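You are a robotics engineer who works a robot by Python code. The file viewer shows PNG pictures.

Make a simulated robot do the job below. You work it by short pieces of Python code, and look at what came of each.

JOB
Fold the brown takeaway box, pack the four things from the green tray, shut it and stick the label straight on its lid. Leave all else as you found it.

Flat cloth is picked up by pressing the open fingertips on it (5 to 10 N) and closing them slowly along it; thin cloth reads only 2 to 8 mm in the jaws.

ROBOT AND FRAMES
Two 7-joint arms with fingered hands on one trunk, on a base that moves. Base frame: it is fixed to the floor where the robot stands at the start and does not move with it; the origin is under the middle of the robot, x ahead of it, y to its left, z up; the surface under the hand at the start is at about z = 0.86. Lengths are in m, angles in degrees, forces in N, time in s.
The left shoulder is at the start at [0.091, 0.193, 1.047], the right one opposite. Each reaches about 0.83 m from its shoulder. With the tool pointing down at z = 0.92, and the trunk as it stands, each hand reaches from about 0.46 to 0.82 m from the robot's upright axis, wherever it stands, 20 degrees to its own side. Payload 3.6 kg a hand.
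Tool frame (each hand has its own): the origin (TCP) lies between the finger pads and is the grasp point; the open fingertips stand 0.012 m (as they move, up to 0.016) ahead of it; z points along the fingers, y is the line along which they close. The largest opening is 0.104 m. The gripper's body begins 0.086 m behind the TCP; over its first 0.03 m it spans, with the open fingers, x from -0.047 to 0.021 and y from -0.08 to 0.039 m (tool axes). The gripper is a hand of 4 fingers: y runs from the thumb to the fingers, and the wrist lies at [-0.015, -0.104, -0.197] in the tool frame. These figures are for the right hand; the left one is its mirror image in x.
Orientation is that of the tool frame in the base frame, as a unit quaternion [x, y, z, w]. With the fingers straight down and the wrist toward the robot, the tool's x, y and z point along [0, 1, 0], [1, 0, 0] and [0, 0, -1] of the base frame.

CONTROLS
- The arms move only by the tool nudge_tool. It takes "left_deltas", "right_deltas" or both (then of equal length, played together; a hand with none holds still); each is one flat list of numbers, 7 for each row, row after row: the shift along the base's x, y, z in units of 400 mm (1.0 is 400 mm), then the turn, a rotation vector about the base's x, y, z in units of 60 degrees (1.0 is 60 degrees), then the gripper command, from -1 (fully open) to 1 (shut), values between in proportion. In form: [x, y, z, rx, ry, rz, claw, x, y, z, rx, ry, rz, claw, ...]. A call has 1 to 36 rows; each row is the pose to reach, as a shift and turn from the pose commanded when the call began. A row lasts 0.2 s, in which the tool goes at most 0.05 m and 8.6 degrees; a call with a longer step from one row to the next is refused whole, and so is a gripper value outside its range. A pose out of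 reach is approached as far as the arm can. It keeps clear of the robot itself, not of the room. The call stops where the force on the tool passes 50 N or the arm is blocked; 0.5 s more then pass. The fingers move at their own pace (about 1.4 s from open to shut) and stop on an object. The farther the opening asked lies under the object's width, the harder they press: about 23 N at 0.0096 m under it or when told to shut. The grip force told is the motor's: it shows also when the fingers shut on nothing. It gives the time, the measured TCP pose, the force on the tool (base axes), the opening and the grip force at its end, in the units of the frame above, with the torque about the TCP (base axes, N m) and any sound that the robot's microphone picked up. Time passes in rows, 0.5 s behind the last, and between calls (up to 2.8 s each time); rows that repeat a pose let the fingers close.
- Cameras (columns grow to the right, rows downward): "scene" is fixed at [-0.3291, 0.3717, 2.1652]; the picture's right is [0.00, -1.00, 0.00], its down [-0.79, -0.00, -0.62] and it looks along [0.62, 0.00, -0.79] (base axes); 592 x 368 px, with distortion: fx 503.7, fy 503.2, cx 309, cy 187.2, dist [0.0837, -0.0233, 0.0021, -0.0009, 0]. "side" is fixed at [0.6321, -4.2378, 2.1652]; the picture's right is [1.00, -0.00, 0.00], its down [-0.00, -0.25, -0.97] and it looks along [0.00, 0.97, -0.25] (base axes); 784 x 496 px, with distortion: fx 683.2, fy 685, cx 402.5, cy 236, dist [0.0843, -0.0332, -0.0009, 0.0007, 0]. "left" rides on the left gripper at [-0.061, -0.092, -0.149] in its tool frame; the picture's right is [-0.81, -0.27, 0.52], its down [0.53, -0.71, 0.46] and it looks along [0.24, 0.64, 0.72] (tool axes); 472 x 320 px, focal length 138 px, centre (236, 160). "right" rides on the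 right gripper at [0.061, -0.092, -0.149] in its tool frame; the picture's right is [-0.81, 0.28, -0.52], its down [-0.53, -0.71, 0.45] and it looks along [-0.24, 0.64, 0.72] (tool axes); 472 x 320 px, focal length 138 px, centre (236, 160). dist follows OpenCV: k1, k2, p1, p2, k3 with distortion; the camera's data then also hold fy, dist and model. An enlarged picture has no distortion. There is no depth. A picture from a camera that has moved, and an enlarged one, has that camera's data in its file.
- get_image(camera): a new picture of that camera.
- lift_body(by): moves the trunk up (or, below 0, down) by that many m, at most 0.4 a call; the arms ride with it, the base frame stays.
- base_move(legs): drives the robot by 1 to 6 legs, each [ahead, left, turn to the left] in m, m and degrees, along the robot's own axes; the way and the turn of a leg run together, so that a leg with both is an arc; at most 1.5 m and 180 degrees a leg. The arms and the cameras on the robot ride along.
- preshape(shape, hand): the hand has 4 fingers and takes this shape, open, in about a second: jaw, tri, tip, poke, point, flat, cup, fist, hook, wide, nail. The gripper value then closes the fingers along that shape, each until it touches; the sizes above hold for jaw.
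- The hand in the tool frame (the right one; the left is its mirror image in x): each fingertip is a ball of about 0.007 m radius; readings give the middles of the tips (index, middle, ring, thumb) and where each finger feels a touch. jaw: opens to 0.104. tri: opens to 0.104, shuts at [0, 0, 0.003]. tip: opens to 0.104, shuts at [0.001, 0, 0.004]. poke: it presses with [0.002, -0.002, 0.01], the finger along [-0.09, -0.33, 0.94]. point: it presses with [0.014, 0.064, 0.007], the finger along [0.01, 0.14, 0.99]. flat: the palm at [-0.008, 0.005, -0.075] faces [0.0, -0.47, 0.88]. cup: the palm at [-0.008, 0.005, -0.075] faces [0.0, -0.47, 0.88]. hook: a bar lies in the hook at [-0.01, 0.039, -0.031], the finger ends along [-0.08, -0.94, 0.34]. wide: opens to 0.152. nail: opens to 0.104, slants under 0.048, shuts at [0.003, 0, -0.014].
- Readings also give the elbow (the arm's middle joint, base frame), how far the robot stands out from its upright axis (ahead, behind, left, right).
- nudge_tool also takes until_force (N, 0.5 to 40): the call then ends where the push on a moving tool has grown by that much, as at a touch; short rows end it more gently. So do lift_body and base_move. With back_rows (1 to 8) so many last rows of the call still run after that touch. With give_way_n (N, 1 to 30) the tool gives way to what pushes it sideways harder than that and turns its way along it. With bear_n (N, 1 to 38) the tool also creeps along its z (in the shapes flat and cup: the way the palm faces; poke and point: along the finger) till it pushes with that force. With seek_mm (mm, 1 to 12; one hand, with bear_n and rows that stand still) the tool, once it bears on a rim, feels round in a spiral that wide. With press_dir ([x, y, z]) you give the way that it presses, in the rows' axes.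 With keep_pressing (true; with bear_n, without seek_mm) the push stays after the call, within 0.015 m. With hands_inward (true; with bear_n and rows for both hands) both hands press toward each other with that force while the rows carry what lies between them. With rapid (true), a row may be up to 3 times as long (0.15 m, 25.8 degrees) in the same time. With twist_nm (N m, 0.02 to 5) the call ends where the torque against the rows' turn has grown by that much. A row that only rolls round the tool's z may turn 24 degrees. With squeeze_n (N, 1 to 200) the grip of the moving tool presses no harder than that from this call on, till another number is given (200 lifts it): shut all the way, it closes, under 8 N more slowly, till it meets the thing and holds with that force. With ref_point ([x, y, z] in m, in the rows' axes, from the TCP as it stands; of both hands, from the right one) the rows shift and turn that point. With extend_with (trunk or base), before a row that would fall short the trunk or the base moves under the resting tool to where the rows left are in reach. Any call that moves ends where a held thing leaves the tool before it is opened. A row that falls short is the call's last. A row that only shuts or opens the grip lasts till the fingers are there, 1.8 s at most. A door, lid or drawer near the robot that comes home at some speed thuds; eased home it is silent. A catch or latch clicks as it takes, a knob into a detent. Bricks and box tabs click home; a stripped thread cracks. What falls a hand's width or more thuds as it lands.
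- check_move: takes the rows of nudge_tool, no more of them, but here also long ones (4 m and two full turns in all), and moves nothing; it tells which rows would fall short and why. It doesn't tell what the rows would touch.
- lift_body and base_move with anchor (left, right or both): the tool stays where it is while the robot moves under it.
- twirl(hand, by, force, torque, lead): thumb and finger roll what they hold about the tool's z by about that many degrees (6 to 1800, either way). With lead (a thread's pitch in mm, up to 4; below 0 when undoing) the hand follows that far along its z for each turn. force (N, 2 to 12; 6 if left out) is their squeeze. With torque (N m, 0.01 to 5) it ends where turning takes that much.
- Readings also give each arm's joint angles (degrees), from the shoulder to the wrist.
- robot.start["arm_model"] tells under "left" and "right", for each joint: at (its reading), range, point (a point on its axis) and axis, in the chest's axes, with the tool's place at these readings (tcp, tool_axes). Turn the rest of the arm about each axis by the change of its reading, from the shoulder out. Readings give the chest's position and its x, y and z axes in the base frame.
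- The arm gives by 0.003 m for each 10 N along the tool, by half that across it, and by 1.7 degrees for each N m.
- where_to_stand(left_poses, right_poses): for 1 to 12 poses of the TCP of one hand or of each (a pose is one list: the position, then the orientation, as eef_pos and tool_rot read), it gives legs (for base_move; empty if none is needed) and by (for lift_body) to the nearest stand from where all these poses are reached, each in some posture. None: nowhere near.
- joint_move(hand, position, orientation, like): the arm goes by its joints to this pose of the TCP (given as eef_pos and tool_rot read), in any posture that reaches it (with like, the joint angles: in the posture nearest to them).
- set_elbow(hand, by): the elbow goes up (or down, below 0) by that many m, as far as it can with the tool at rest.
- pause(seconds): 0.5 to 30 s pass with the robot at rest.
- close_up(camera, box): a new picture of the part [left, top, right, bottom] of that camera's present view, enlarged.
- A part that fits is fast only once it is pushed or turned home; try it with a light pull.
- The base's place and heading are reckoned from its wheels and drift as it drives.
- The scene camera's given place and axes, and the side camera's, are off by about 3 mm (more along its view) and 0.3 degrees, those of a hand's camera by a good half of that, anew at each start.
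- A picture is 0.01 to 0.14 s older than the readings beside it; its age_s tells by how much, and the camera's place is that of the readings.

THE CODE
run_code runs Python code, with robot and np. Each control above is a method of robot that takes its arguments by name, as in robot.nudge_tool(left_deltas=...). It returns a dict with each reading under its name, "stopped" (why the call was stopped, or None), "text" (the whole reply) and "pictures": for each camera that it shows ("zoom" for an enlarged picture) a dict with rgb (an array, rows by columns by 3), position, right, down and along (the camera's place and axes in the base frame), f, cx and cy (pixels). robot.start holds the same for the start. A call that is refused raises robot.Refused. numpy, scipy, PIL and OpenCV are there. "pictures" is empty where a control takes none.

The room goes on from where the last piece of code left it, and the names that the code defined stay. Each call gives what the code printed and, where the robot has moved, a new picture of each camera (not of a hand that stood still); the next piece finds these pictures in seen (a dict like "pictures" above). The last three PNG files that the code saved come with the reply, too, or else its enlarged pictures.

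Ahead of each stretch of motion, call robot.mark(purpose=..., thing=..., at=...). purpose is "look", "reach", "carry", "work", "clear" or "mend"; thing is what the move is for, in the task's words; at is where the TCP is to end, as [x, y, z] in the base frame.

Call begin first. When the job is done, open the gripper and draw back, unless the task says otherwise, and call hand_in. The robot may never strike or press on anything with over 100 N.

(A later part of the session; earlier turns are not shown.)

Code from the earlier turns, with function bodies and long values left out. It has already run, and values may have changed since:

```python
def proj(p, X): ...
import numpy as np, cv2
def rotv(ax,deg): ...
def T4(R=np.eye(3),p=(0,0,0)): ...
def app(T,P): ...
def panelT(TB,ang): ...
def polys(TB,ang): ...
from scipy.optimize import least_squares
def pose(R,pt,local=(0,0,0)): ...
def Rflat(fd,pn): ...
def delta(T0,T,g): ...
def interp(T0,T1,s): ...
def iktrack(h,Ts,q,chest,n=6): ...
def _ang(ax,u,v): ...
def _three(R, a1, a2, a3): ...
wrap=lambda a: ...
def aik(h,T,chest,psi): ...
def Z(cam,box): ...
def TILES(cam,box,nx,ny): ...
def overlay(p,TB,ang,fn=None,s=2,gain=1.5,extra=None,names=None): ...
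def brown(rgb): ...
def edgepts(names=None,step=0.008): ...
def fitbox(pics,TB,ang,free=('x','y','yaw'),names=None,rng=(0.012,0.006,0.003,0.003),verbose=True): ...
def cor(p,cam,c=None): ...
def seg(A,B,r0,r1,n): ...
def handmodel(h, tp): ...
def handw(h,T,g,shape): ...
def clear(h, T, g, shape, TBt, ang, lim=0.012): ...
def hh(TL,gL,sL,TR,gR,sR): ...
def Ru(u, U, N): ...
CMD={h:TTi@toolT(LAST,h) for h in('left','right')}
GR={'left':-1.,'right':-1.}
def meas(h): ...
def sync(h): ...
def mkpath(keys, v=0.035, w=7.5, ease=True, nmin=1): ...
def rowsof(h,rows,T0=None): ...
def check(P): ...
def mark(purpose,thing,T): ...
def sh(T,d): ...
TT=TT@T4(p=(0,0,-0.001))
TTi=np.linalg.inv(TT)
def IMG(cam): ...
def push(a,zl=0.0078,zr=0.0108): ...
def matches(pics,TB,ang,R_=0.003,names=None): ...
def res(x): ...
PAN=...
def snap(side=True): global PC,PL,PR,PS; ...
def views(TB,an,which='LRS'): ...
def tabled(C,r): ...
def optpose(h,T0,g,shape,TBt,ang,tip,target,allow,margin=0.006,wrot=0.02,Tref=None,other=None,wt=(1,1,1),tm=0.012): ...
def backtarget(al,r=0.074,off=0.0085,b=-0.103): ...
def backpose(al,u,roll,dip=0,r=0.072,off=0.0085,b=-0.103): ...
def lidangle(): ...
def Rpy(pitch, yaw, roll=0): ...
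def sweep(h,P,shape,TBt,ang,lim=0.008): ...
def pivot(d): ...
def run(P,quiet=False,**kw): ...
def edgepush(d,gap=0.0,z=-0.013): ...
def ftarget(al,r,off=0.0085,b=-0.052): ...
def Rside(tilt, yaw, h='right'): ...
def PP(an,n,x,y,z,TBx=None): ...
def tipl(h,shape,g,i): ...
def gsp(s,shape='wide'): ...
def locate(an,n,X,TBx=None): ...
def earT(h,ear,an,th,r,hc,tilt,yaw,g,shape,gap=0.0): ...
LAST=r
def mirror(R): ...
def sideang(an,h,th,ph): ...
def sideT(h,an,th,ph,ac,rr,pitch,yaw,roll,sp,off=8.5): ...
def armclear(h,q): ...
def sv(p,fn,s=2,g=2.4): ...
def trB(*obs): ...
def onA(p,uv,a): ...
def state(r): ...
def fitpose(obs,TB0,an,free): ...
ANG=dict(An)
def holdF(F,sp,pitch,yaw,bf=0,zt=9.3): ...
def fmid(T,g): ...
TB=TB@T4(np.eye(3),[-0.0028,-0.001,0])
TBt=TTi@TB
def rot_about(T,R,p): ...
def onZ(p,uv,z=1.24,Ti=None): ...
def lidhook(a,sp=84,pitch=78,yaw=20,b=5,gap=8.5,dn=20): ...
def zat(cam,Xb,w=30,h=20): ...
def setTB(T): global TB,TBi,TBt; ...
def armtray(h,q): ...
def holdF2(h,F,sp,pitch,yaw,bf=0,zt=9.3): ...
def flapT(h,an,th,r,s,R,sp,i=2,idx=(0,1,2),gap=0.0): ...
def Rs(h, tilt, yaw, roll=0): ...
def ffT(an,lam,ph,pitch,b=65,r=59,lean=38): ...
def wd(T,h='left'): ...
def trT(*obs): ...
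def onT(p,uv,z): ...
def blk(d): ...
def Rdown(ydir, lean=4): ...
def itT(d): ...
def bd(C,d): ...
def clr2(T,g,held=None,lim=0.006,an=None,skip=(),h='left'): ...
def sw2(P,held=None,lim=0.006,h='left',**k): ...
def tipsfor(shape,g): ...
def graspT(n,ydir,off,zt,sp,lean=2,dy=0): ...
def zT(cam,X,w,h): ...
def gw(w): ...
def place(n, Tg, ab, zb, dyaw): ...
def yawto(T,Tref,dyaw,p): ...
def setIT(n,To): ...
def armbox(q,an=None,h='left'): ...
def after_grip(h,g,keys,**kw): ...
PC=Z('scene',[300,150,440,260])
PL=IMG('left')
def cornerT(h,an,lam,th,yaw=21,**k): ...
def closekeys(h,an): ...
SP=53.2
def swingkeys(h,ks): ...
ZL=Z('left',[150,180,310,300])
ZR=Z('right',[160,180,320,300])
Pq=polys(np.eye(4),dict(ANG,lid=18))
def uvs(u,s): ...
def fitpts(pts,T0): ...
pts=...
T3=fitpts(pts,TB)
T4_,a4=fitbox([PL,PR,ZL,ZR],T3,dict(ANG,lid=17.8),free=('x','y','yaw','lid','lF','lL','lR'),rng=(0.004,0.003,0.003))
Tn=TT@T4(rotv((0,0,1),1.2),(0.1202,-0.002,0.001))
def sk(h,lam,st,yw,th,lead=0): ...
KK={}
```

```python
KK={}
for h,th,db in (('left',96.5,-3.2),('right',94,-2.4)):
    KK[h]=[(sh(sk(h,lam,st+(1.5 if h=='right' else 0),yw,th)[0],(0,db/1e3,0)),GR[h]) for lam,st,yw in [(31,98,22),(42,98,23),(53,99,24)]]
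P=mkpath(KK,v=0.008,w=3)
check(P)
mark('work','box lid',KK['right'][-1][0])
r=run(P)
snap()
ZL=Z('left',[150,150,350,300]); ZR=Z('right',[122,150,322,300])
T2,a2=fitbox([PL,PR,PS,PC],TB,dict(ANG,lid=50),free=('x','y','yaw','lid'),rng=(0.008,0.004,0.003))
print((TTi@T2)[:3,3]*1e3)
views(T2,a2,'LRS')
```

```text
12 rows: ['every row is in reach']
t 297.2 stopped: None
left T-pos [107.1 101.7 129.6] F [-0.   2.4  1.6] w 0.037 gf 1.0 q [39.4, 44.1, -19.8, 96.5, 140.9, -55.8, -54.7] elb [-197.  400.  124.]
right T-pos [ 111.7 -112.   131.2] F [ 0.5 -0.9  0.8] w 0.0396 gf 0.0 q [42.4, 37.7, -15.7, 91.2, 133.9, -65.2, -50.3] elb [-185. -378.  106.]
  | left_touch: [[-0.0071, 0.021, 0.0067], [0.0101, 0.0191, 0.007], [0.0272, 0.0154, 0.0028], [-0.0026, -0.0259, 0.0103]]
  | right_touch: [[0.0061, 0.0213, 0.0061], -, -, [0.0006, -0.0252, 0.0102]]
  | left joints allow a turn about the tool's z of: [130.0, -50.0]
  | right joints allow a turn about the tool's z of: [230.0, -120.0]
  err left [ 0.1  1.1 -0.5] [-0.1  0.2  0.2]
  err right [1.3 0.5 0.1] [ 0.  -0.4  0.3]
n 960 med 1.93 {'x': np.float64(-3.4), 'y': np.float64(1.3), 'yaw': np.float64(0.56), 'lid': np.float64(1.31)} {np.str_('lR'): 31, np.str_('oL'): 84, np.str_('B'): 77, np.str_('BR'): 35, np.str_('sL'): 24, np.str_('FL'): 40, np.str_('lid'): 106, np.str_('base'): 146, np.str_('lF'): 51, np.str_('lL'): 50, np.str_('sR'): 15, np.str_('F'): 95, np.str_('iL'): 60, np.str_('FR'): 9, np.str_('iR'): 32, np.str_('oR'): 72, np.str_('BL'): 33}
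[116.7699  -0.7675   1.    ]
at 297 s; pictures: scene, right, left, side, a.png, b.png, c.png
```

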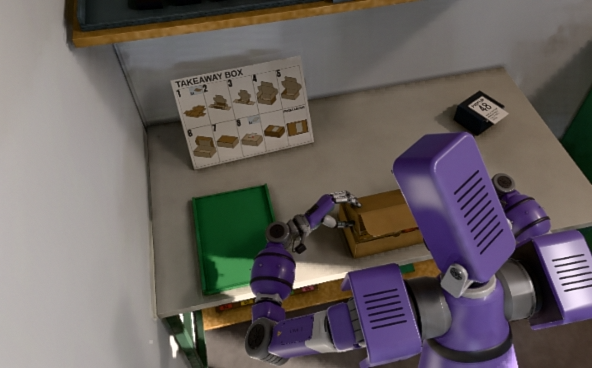

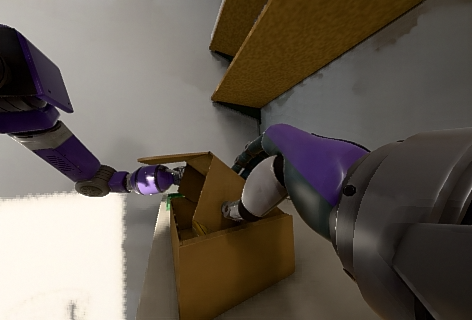

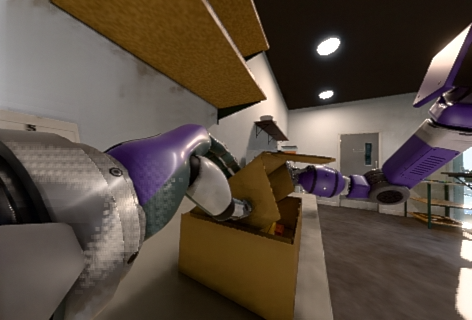

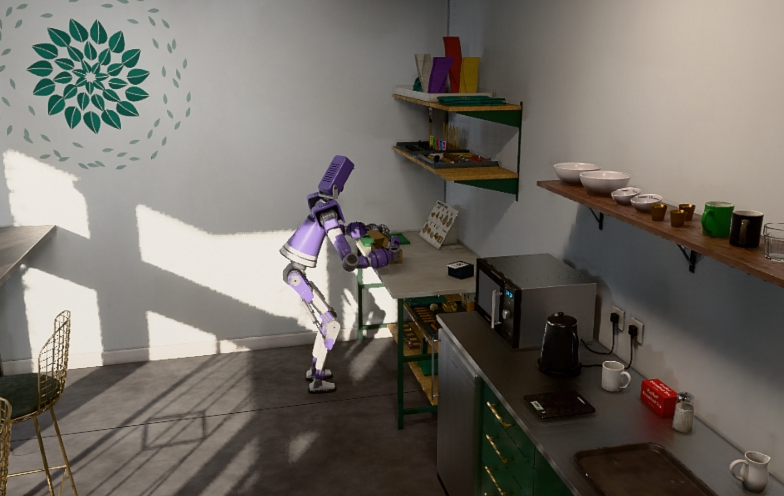

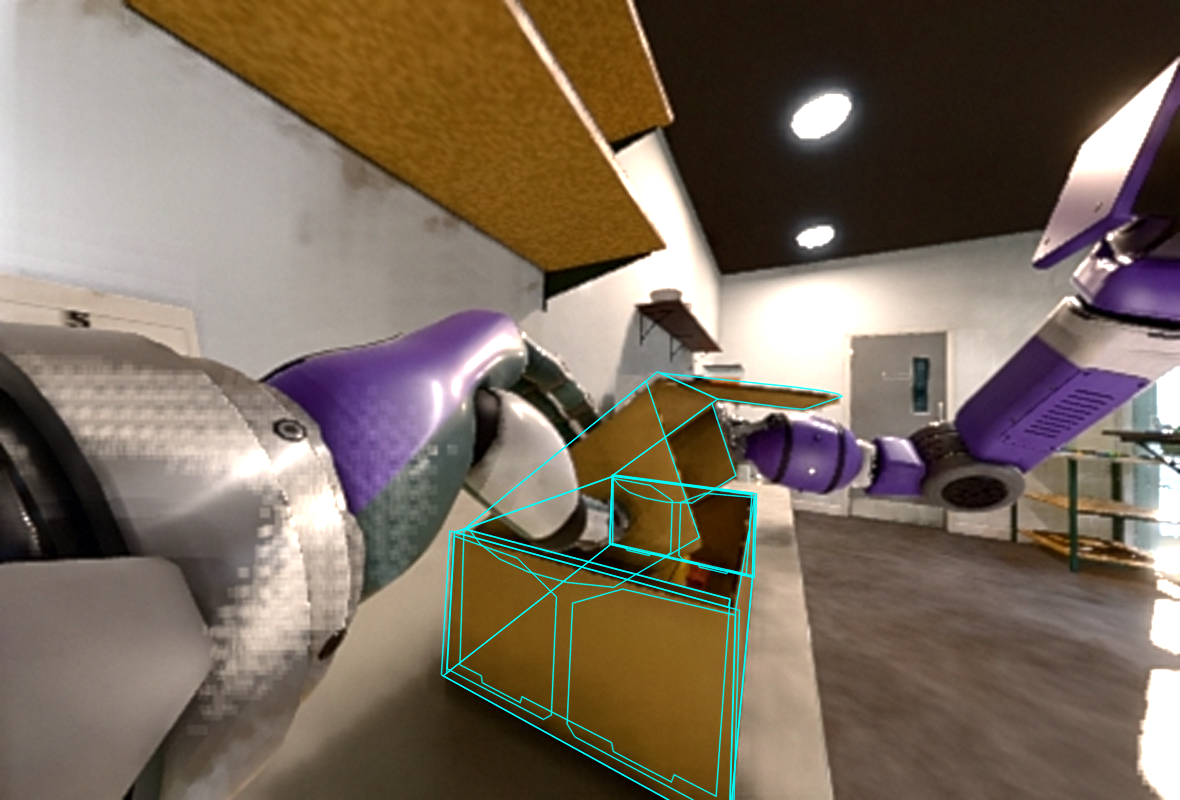

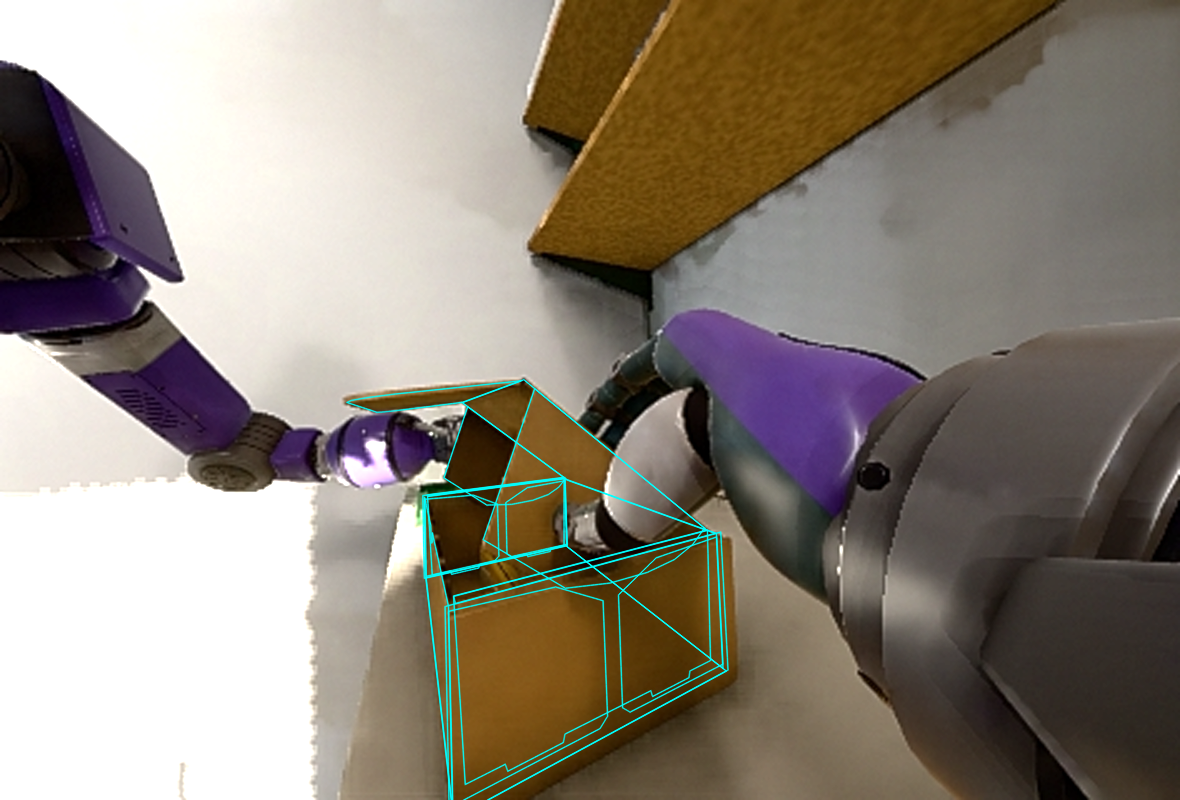

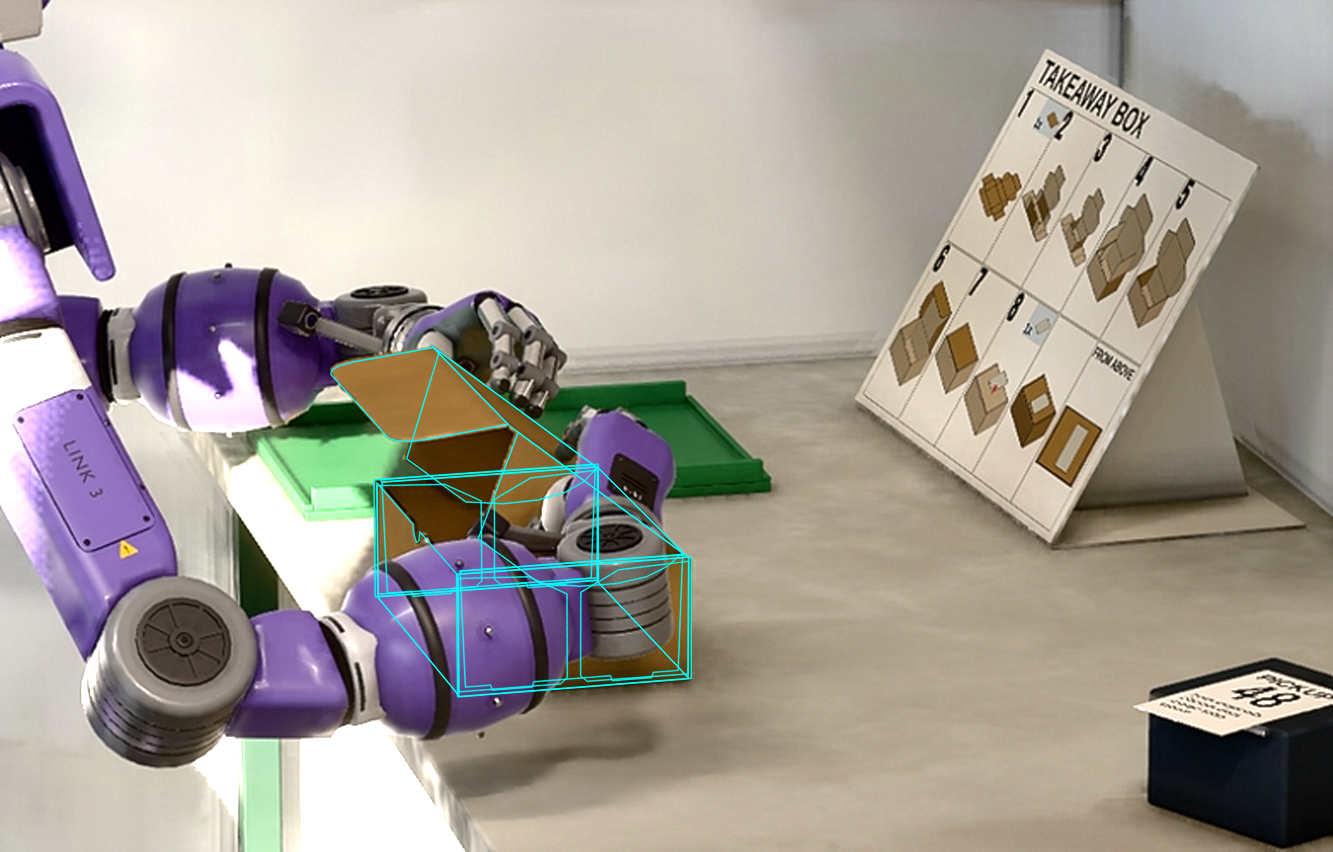

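```python
sv(ZL,'a.png',2.2,1.8); sv(ZR,'b.png',2.2,1.4); overlay(PC,T2,a2,'c.png',s=2.5);
```

```text
at 297 s; pictures: a.png, b.png, c.png
```

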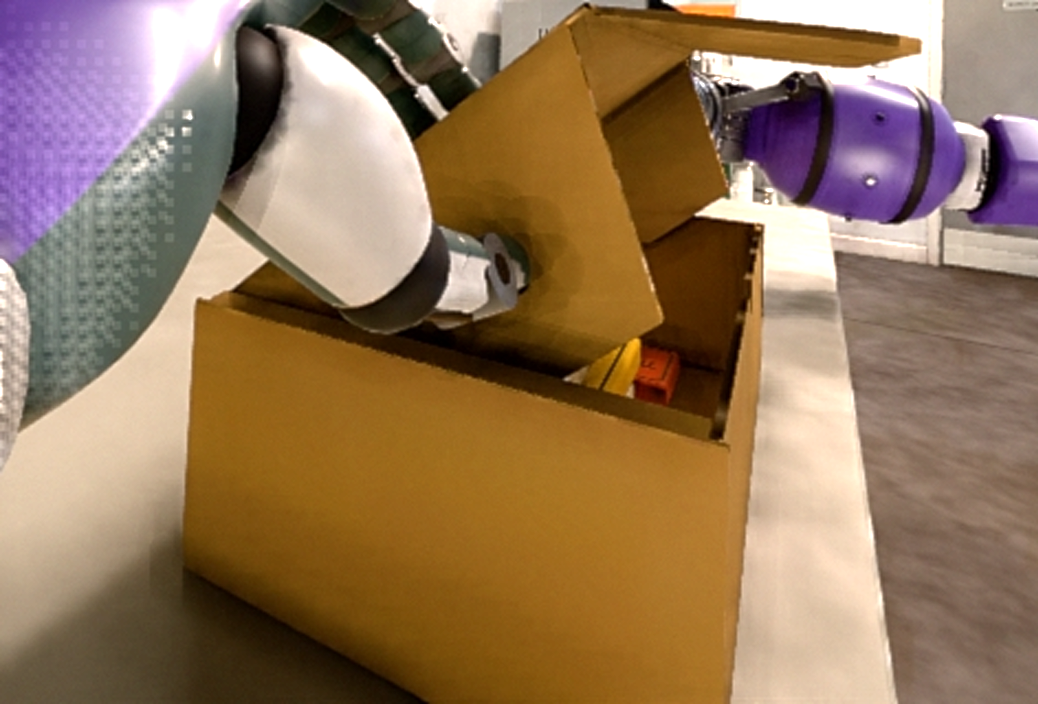

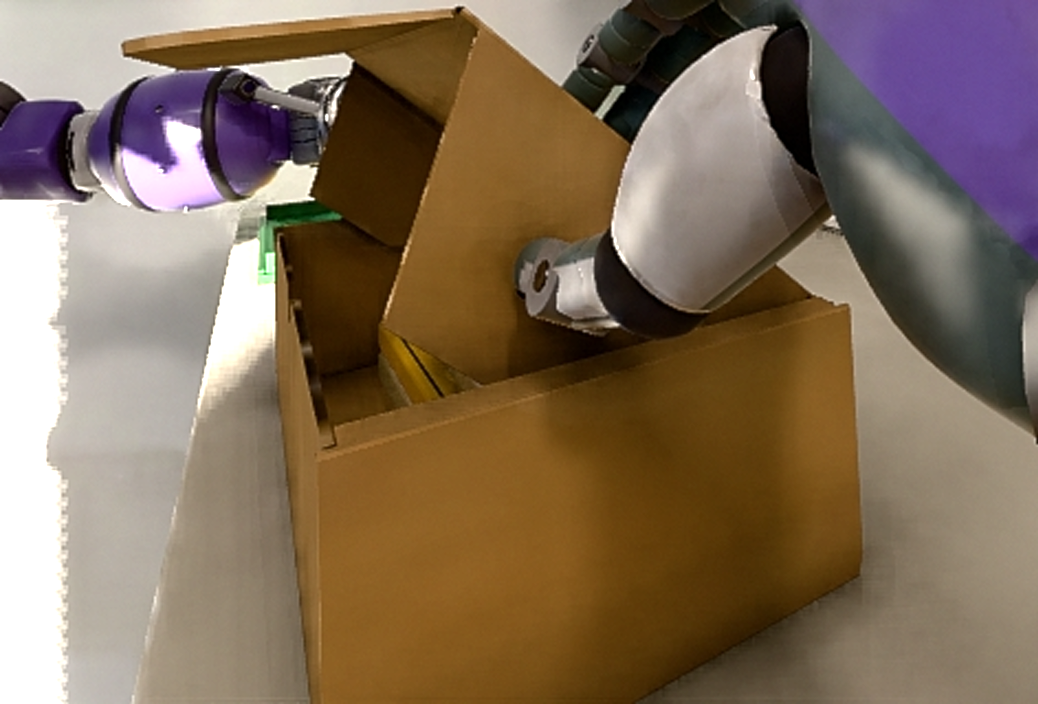

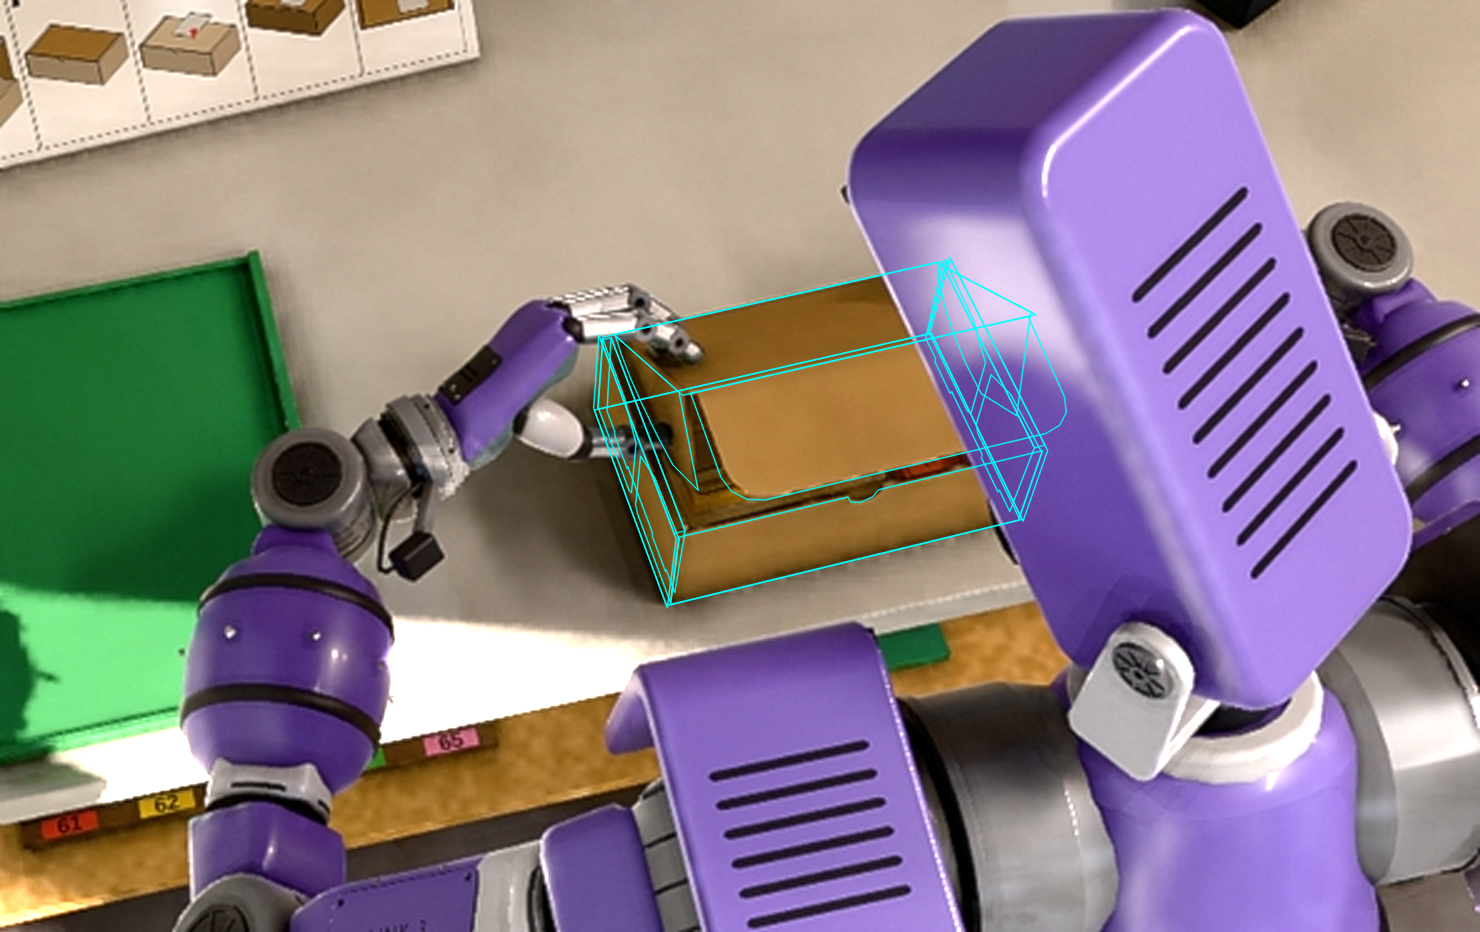

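```python
print(PAN['lL'][3]); print(PAN['lF'][3]); print(PAN['lid'][3]); print(PAN['oL'][3])
s=2.2/2
def u2(u): return ((np.array(u)+0.5)/s-0.5).tolist()
obsL=[(ZL,'base',(78.4,121.3,82.4),u2((197,299))),(ZL,'base',(78.4,121.3,0),u2((184,567))),(ZL,'base',(-78.4,121.3,82.4),u2((729,444))),(ZL,'base',(-78.4,-121.3,82.4),u2((763,224))),(ZL,'lid',(308.8,110.2,-1.2),u2((587,5)))]
obsR=[(ZR,'base',(78.4,-121.3,82.4),u2((849,306))),(ZR,'base',(78.4,-121.3,0),u2((860,574))),(ZR,'base',(-78.4,-121.3,82.4),u2((319,457))),(ZR,'base',(-78.4,121.3,82.4),u2((277,228))),(ZR,'lid',(308.8,-110.2,-1.2),u2((461,8)))]
for o in (obsL,obsR,obsL+obsR):
    Tq,aq=fitpose(o,T2,a2,('x','y','z','yaw','lid'))
Tq,aq=fitpose(obsL+obsR,T2,a2,('x','y','z','yaw','roll','pitch','lid','B'))
```

```text
[(np.float64(160.8399285121853), np.float64(110.20513620279365)), (np.float64(162.8256066419654), np.float64(123.11204404636408)), (np.float64(169.77548009619562), np.float64(137.01179095482453)), (np.float64(182.68238793976604), np.float64(151.90437692817505)), (np.float64(201.54633017267668), np.float64(167.78980196641555)), (np.float64(224.38162866514745), np.float64(181.689548874876)), (np.float64(277.00209910431914), np.float64(181.689548874876)), (np.float64(301.82307572657004), np.float64(110.20513620279365))]
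[(np.float64(308.77294918080025), np.float64(105.2409408783435)), (np.float64(364.3719368146421), np.float64(105.2409408783435)), (np.float64(374.30032746354243), np.float64(102.26242368367339)), (np.float64(381.25020091777264), np.float64(95.31255022944316)), (np.float64(384.2287181124427), np.float64(85.38415958054283)), (np.float64(384.2287181124427), np.float64(-85.38415958054283)), (np.float64(381.25020091777264), np.float64(-95.31255022944316)), (np.float64(374.30032746354243), np.float64(-102.26242368367339)), (np.float64(364.3719368146421), np.float64(-105.2409408783435)), (np.float64(308.77294918080025), np.float64(-105.2409408783435))]
[(np.float64(157.86141131751523), np.float64(-110.20513620279365)), (np.float64(157.86141131751523), np.float64(110.20513620279365)), (np.float64(308.77294918080025), np.float64(110.20513620279365)), (np.float64(308.77294918080025), np.float64(-110.20513620279365))]
[(np.float64(-78.4342861263126), np.float64(120.13352685169399)), (np.float64(-78.4342861263126), np.float64(202.5391692375667)), (np.float64(78.4342861263126), np.float64(202.5391692375667)), (np.float64(78.4342861263126), np.float64(120.13352685169399))]
{'lid': np.float64(51.8)} pos [117.2  -5.7  -2.1] rot [0.   0.   2.03] res [ 0.2 -0.3 -0.6 -0.8  1.1  0.4 -0.1  0.3 -0.6  0.5]
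{'lid': np.float64(51.7)} pos [118.5  -6.1  -0.7] rot [0.   0.   0.94] res [-0.4 -0.1  0.7 -0.1 -1.2 -0.6 -0.2  0.   1.1  0.8]
{'lid': np.float64(51.9)} pos [117.6  -5.7  -1.6] rot [0.   0.   1.67] res [-0.2 -1.2 -1.  -2.1 -0.1 -0.3  0.3 -0.1 -1.5  0.1 -1.   0.2  0.1 -0.4 -0.5  0.4 -2.9  1.3  1.3  2. ]
{'lid': np.float64(48.7), 'B': np.float64(92.3)} pos [117.5  -6.2  -1.9] rot [-0.21  0.47  1.63] res [-0.6  0.  -0.7 -0.9 -0.9 -0.4 -0.3 -0.9 -0.3 -0.6 -0.5  0.7  0.4  0.6  0.1 -0.5 -2.1  1.4 -0.3  0.6]
at 297 s; pictures: none, as the robot has not moved
```

```python
setTB(TT@T4(rotv((0,0,1),1.6),(0.1176,-0.0056,-0.001))); ANG.update(lid=51.8,lL=91,lR=91,lF=45.6,B=90)
for h in ('left','right'):
    tp=app(meas(h),np.array([tipl(h,'jaw',GR[h],j) for j in range(4)]))
    print(h,locate(ANG,'lid',tp).round(1).tolist(),LAST[h+'_fingertips'] if h+'_fingertips' in LAST else None)
def tuckT(an,lam,ph,r=48,x=45,tilt=28,yaw=14,bt=90,tgap=0,fgap=0,sp=None):
    h='left'; a=dict(an,lid=lam,lF=ph); X=PP(a,'lF',308.8+r,bt,-8.4-tgap)
    def mk(v):
        g=gsp(v[1] if sp is None else sp,'jaw'); R=TBt[:3,:3]@rotv((0,1,0),-v[0])@Rside(tilt,-yaw,h); T=pose(R,X,tipl(h,'jaw',g,3))
        return T,g,locate(a,'lid',app(T,np.array([tipl(h,'jaw',g,j) for j in range(3)])))
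    def f(v):
        L=mk(v)[2]; return [L[:,2].max()+8.3+fgap,(L[2,0]-(308.8-x))*(1 if sp is None else 0)]
    v=least_squares(f,[20,75]).x; T,g,L=mk(v); return T,g,a,v,L
for lam,ph in [(52,46),(52,65),(52,85),(52,100),(53,113),(60,113),(66,113)]:
    T,g,a,v,L=tuckT(ANG,lam,ph)
    print(lam,ph,v.round(1),(T[:3,3]*1e3).round(),L.round().tolist(),'\n    ',clear('left',T,g,'jaw',TBt,a,0.010),int(wd(T)),(app(T,np.array([.015,-.104,-.197]))*1e3).round())
```

```text
left [[260.6, 92.4, -8.8], [243.8, 94.5, -10.0], [227.6, 100.3, -12.8], [254.2, 115.7, 38.9]] [[-0.0063, 0.0265, 0.0039], [0.0119, 0.0257, 0.0046], [0.0264, 0.0203, 0.001], [0.0006, -0.0273, 0.0028]]
right [[262.9, -91.0, -9.2], [246.1, -93.2, -10.5], [229.9, -99.1, -13.5], [256.1, -114.3, 38.5]] [[0.006, 0.0264, 0.0043], [-0.0111, 0.0263, 0.0043], [-0.0281, 0.0275, 0.0005], [-0.0008, -0.0271, 0.002]]
52 46 [ 0.3 87.9] [ 68.  75. 176.] [[285.0, 65.0, -27.0], [274.0, 73.0, -17.0], [264.0, 84.0, -8.0]] 
     lF:tht+0 lid:tip2+0 lF:thm+7 lid:tip1+9 lid:mid+10 310 [  5. 274. 255.]
52 65 [10.9 82.9] [ 67.  76. 168.] [[288.0, 66.0, -23.0], [276.0, 74.0, -15.0], [264.0, 85.0, -8.0]] 
     lF:tht+0 lid:tip2+0 lF:thm+6 lid:tip1+7 303 [-10. 274. 235.]
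52 85 [22.8 74.8] [ 68.  77. 159.] [[291.0, 68.0, -18.0], [277.0, 76.0, -12.0], [264.0, 87.0, -8.0]] 
     lF:tht+0 lid:tip2+0 lid:tip1+4 lF:thm+5 lid:tip0+10 303 [-21. 275. 210.]
52 100 [32.5 66.9] [ 71.  78. 153.] [[292.0, 70.0, -13.0], [277.0, 78.0, -10.0], [264.0, 89.0, -8.0]] 
     lF:tht+0 lid:tip2+0 lid:tip1+2 lF:thm+5 lid:tip0+5 308 [-26. 276. 190.]
53 113 [42.6 59.3] [ 73.  79. 147.] [[292.0, 72.0, -9.0], [277.0, 80.0, -8.0], [264.0, 91.0, -9.0]] 
     lF:tht+0 lid:tip1+0 lid:tip0+1 lid:tip2+1 lF:thm+4 lL:thm+8 lL:tht+10 318 [-29. 277. 167.]
60 113 [49.6 59.3] [ 65.  78. 132.] [[292.0, 72.0, -9.0], [277.0, 80.0, -8.0], [264.0, 91.0, -9.0]] 
     lF:tht+0 lid:tip1+0 lid:tip0+1 lid:tip2+1 lF:thm+4 lL:thm+8 lL:tht+10 327 [-38. 276. 140.]
66 113 [55.6 59.3] [ 61.  78. 119.] [[292.0, 72.0, -9.0], [277.0, 80.0, -8.0], [264.0, 91.0, -9.0]] 
     lF:tht+0 lid:tip1+0 lid:tip0+1 lid:tip2+1 lF:thm+4 F:tht+7 lL:thm+8 iL:thm+10 lL:tht+10 sL:thm+10 338 [-43. 276. 116.]
at 297 s; pictures: none, as the robot has not moved
```

```python
def lidT(h,an,lam,s,b,yaw,sp,tilt=8,gap=0.0):
    a=dict(an,lid=lam); g=gsp(sp,'jaw'); R=TBt[:3,:3]@rotv((0,1,0),-(lam+a['B']-90))@Rside(tilt,-yaw,h)
    T=pose(R,PP(a,'lid',157.9+s,b,-8.3),tipl(h,'jaw',g,0))
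    L=locate(a,'lid',app(T,np.array([tipl(h,'jaw',g,j) for j in range(3)])))
    return sh(T,-panelT(TBt,a)['lid'][:3,2]*((L[:,2].max()+8.3+gap)/1e3)),g,a
def thT(an,X,roll,tilt,yaw,sp,h='left'):
    g=gsp(sp,'jaw'); return pose(TBt[:3,:3]@rotv((0,1,0),-roll)@Rside(tilt,-yaw,h),X,tipl(h,'jaw',g,3)),g
an=dict(ANG)
Xth=app(meas('left'),tipl('left','jaw',GR['left'],3)); print((app(np.linalg.inv(TBt),Xth)*1e3).round(1),(app(np.linalg.inv(TBt),PP(an,'lF',308.8+48,90,-8.4))*1e3).round(1))
bx=lambda *v: app(TBt,np.array(v)/1e3)
kL=[thT(an,bx(-26,130,121),50,12,27,58),thT(an,bx(-56,132,146),38,20,22,70),thT(an,PP(an,'lF',308.8+42,124,-15),27,26,16,78),thT(an,PP(an,'lF',308.8+48,90,-14),21,28,14,78)]
kR=[lidT('right',an,51.8,105,-91,yw,sp,gap=0.8)[:2] for yw,sp in [(33,53.2),(42,53.2),(49,53.2),(54,53.2)]]
kR=[(T,GR['right']) for T,g in kR]
P=mkpath({'left':kL,'right':kR},v=0.022,w=6)
for h in P:
    print(h); sweep(h,P,'jaw',TBt,an,0.008)
check(P)
for lam in (66,80,90):
    for yw,sp in ((54,53.2),(60,53.2)):
        T,g,a=lidT('right',dict(an,lF=90 if lam>80 else 105),lam,105,-91,yw,sp); print(lam,yw,clear('right',T,g,'jaw',TBt,a,0.012),int(wd(T,'right')))
```

```text
[-22.8 115.7 109.9] [-90.4  90.  176.4]
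left
  row 0 lL:tht+3 lid:tip0+3 lid:tip1+5 lid:tip2+8
  row 8 lF:tht+6
right
  row 0 lR:tht-1 lid:tip0+1 lid:tip1+2 lid:tip2+5
  row 1 lid:tip0+1 lid:tip1+2 lR:tht+3 lid:tip2+6
  row 2 lid:tip0+1 lid:tip1+3 lR:tht+6 lid:tip2+6
  row 3 lid:tip0+1 lid:tip1+3 lid:tip2+7
  row 4 lid:tip0+1 lid:tip1+3 lid:tip2+7
  row 5 lid:tip0+1 lid:tip1+3 lid:tip2+7
  row 6 lid:tip0+1 lid:tip1+3 lid:tip2+8
  row 7 lid:tip0+1 lid:tip1+3
  row 8 lid:tip0+1 lid:tip1+3
9 rows: ['every row is in reach']
66 54 lid:tip0+0 lid:tip1+2 lid:tip2+7 458
66 60 lid:tip0+0 lid:tip1+2 lid:tip2+8 459
80 54 lid:tip0+0 lid:tip1+2 lid:tip2+7 oR:tht+7 sR:tht+8 FR:tht+10 437
80 60 lid:tip0+0 lid:tip1+2 lid:tip2+8 oR:tht+10 sR:tht+10 431
90 54 lid:tip0+0 lid:tip1+2 lid:tip2+7 oR:tht+7 FR:tht+9 428
90 60 lid:tip0+0 lid:tip1+2 lid:tip2+8 oR:tht+10 416
at 297 s; pictures: scene, side
```

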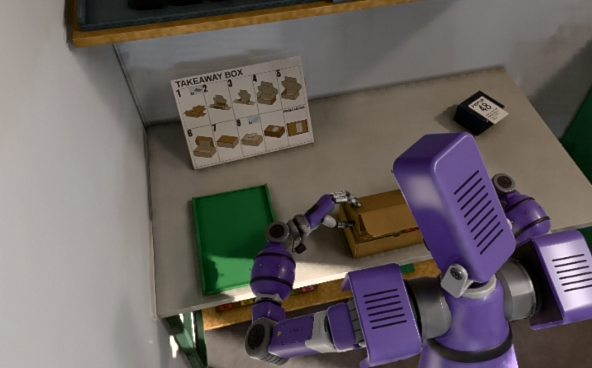

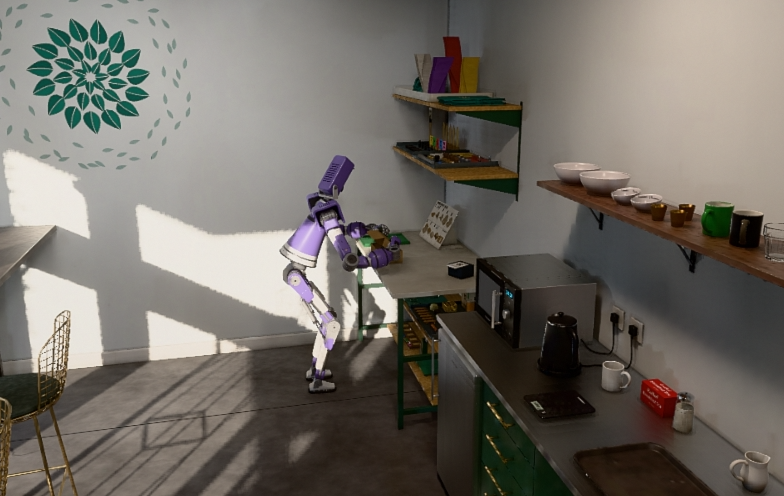

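```python
kR=[lidT('right',an,51.8,105,-91,yw,sp,gap=0.8)[:2] for yw,sp in [(34,60),(42,61),(49,61),(55,61)]]
P=mkpath({'left':kL,'right':kR},v=0.022,w=6)
gR=gsp(61,'jaw'); P['right']=[(T,gR) for T,g in P['right']]
gs=[gsp(s,'jaw') for s in (59,63,68,73,78,78,78,78,78,78,78)]
P['left']=[(T,gs[i]) for i,(T,g) in enumerate(P['left'])]
for h in P:
    print(h); sweep(h,P,'jaw',TBt,an,0.005)
mark('reach','front flap of the lid',kL[-1][0])
r=run(P)
snap()
ZL=Z('left',[150,130,390,310]); ZR=Z('right',[82,130,322,310])
overlay(ZL,TB,an,'a.png',s=2.2); overlay(ZR,TB,an,'b.png',s=2.2); overlay(PS,TB,an,'c.png',s=1.7);
```

```text
left
  row 0 lL:tht+4
right
  row 0 lR:tht+2 lid:tip0+3 lid:tip1+5
  row 1 lid:tip0+2 lid:tip1+3
  row 2 lid:tip0+1 lid:tip1+3
  row 3 lid:tip0+1 lid:tip1+3
  row 4 lid:tip0+1 lid:tip1+3
  row 5 lid:tip0+1 lid:tip1+3
  row 6 lid:tip0+1 lid:tip1+3
  row 7 lid:tip0+1 lid:tip1+3
  row 8 lid:tip0+1 lid:tip1+3
t 299.7 stopped: None
left T-pos [ 59.7  74.8 197.5] F [-0.8  2.1  1.3] w 0.0633 gf 0.0 q [72.8, 80.2, -65.3, 135.3, 91.4, -4.3, 34.7] elb [-210.  494.  293.]
right T-pos [ 117.6 -123.7  139.1] F [ 0.9 -2.   1.7] w 0.0458 gf 0.0 q [68.1, 39.6, -31.2, 81.4, 121.2, -85.5, -40.1] elb [-102. -382.  173.]
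  | left_touch: [-, -, -, [-0.0016, -0.0453, 0.011]]
  | right_touch: [[0.0088, 0.0278, 0.0115], -, -, -]
  | left joints allow a turn about the tool's z of: [0.0, 0.0]
  | right joints allow a turn about the tool's z of: [220.0, -50.0]
  err left [ 0.  -1.3  1.4] [-0.4  0.1 -0.4]
  err right [0.8 0.6 0.9] [-0.  -0.3 -0. ]
at 300 s; pictures: scene, right, left, side, a.png, b.png, c.png
```

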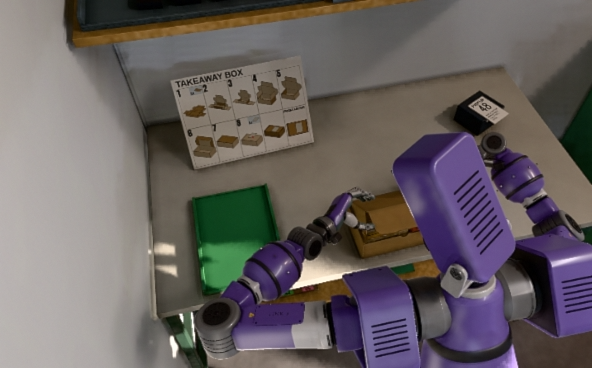

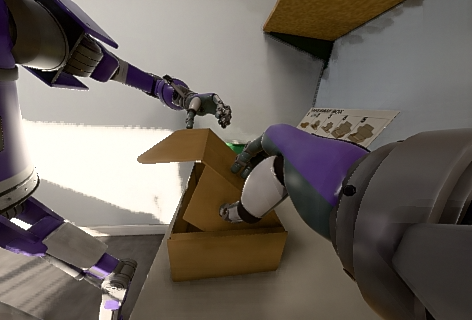

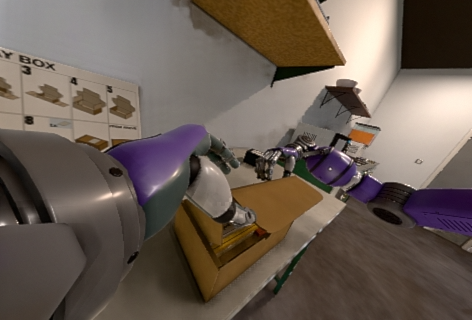

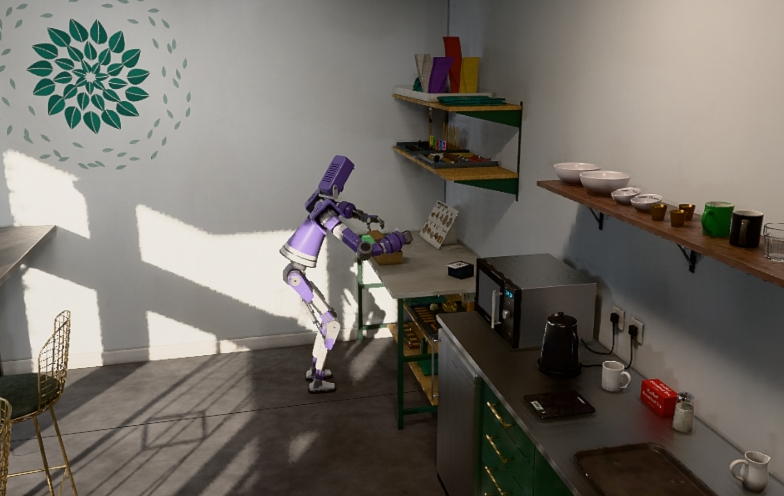

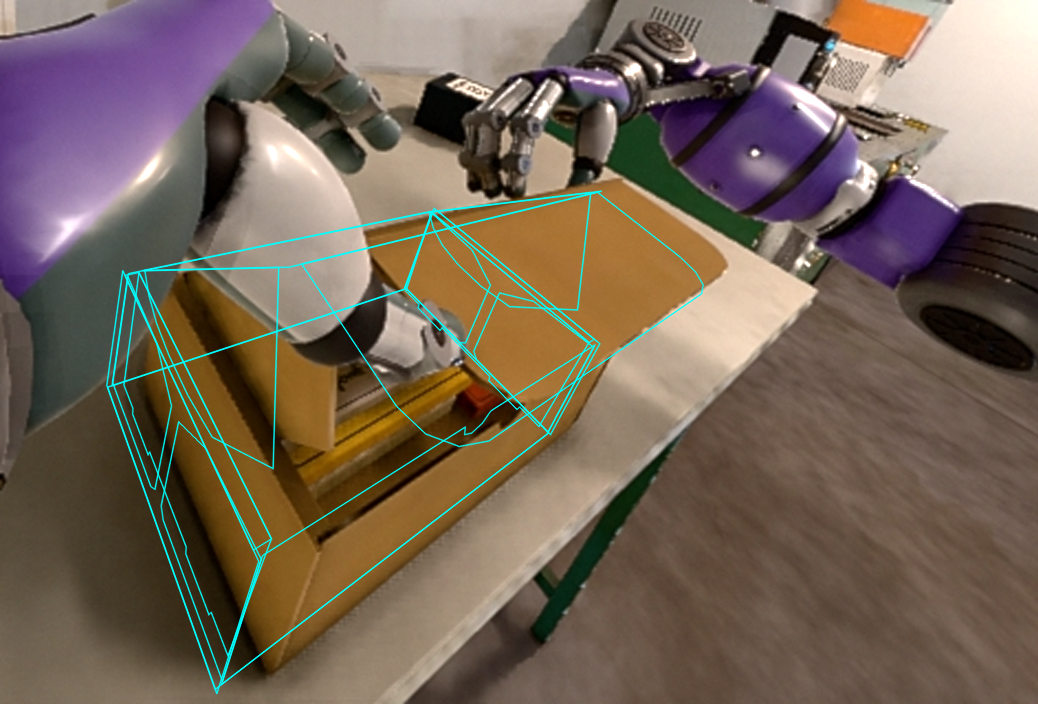

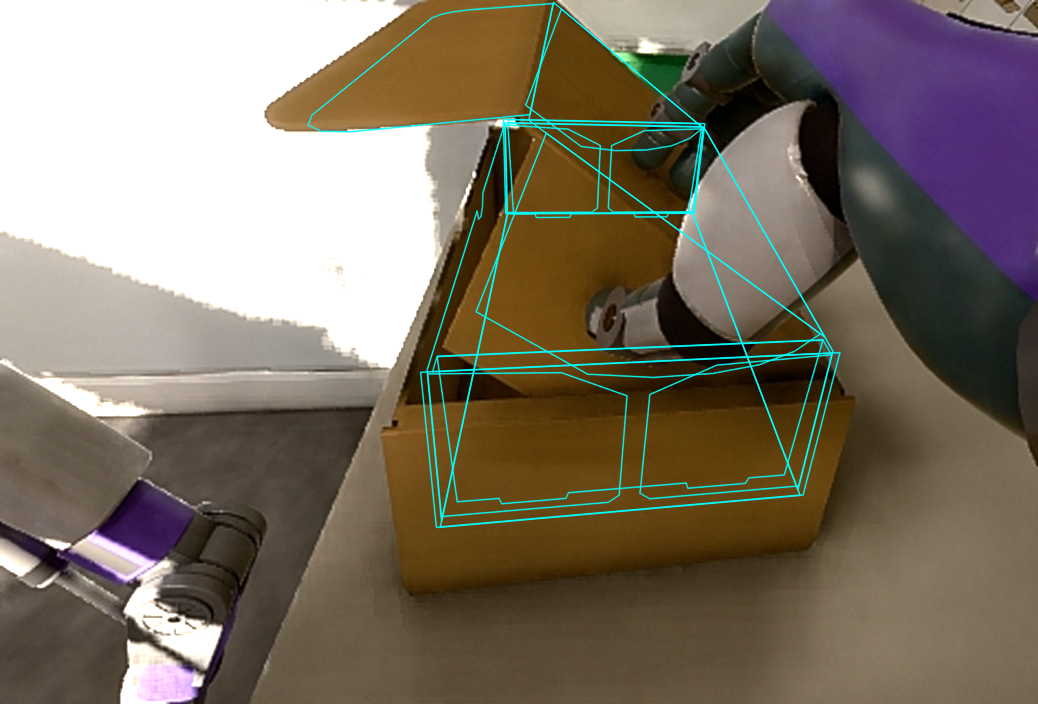

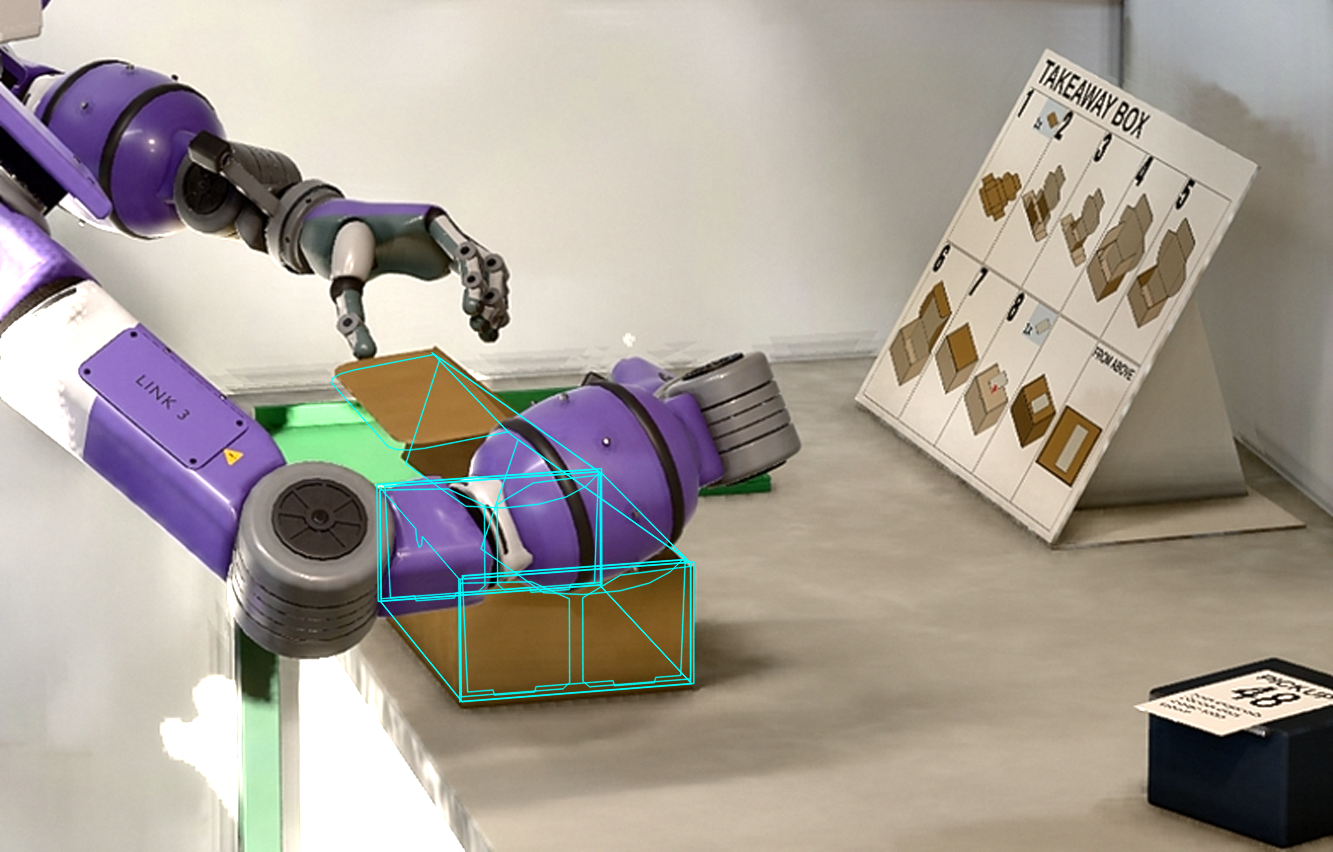

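```python
obsL=[(ZL,'base',(-78.4,121.3,82.4),u2((318,548))),(ZL,'base',(-78.4,121.3,0),u2((272,672))),(ZL,'base',(-78.4,-121.3,82.4),u2((607,358))),(ZL,'lid',(308.8,-110.2,-1.2),u2((620,180)))]
obsR=[(ZR,'base',(78.4,-121.3,82.4),u2((854,397))),(ZR,'base',(78.4,-121.3,0),u2((815,548))),(ZR,'base',(-78.4,-121.3,82.4),u2((383,429))),(ZR,'base',(-78.4,-121.3,0),u2((407,594))),(ZR,'base',(-78.4,121.3,82.4),u2((490,127)))]
Tq,aq=fitpose(obsL+obsR,TB,ANG,('x','y','z','yaw','lid'))
T2,a2=fitbox([PL,PR,ZL,ZR],Tq,aq,free=('x','y','yaw','lid','lF'),rng=(0.005,0.003,0.003))
print((TTi@T2)[:3,3]*1e3,a2['lid'],a2['lF'])
for h in ('left','right'):
    tp=app(meas(h),np.array(LAST[h+'_fingertips']))
    print(h,locate(a2,'lid',tp,TTi@T2).round(1).tolist(),locate(a2,'lF',tp[3],TTi@T2).round(1))
overlay(ZL,T2,a2,'a.png',s=2.2); overlay(PR,T2,a2,'b.png',s=2.5); overlay(PS,T2,a2,'c.png',s=1.7);
print([(j['range']) for j in robot.start['arm_model']['left']['joints']] if 'joints' in robot.start['arm_model']['left'] else robot.start['arm_model']['left'])
```

```text
{'lid': np.float64(48.8)} pos [112.8 -25.1  -3.8] rot [0.   0.   1.77] res [ -2.5   1.3  -3.1   2.9   8.1 -10.4  -1.8   0.5  -1.4   1.8  -2.5   0.6   1.2   0.9   0.8  -0.4   1.3   3.4]
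n 1253 med 2.06 {'x': np.float64(-1.02), 'y': np.float64(-1.96), 'yaw': np.float64(0.39), 'lid': np.float64(-1.53), 'lF': np.float64(-0.53)} {np.str_('lR'): 39, np.str_('oL'): 93, np.str_('B'): 85, np.str_('BR'): 54, np.str_('sL'): 22, np.str_('FL'): 23, np.str_('lid'): 92, np.str_('base'): 149, np.str_('lF'): 167, np.str_('lL'): 40, np.str_('sR'): 6, np.str_('F'): 153, np.str_('iL'): 54, np.str_('FR'): 52, np.str_('iR'): 57, np.str_('oR'): 120, np.str_('BL'): 47}
[111.8061 -27.1264  -3.7953] 47.24482071996284 45.073548668333906
left [[318.6, 87.8, -37.4], [305.2, 95.7, -31.0], [291.6, 106.5, -29.3], [349.0, 112.4, 33.7]] [361.1 112.4  -4.7]
right [[260.5, -70.2, -7.7], [244.7, -71.1, -10.5], [228.1, -73.6, -18.1], [252.8, -120.0, 26.0]] [ 287.6 -120.    58. ]
{'at': [50.25, 100.66, 29.46, 124.29, 101.97, -90.07, 38.96], 'range': [[-66.0, 170.0], [-23.0, 147.0], [-147.0, 147.0], [2.0, 144.0], [-164.0, 164.0], [-115.0, 115.0], [-172.0, 172.0]], 'point': [[0.02, 0.1246, 0.0], [0.02, 0.1926, 0.0], [0.0067, 0.2846, 0.0111], [-0.019, 0.4966, 0.0654], [0.0021, 0.4608, 0.1527], [0.0478, 0.3377, 0.298], [0.1002, 0.3377, 0.2814]], 'axis': [[0.0, -1.0, 0.0], [0.6395, 0.0, 0.7688], [0.1422, -0.9828, -0.1183], [0.9724, 0.161, -0.1691], [-0.2331, 0.6288, -0.7418], [-0.1888, -0.7776, -0.5998], [-0.9537, -0.0006, 0.3009]], 'slides': [False, False, False, False, False, False, False], 'tcp': [0.2473, 0.3228, 0.198], 'tool_axes': [[-0.0005, 1.0, 0.0003], [0.8142, 0.0003, 0.5805], [0.5805, 0.0005, -0.8142]]}
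at 300 s; pictures: a.png, b.png, c.png
```

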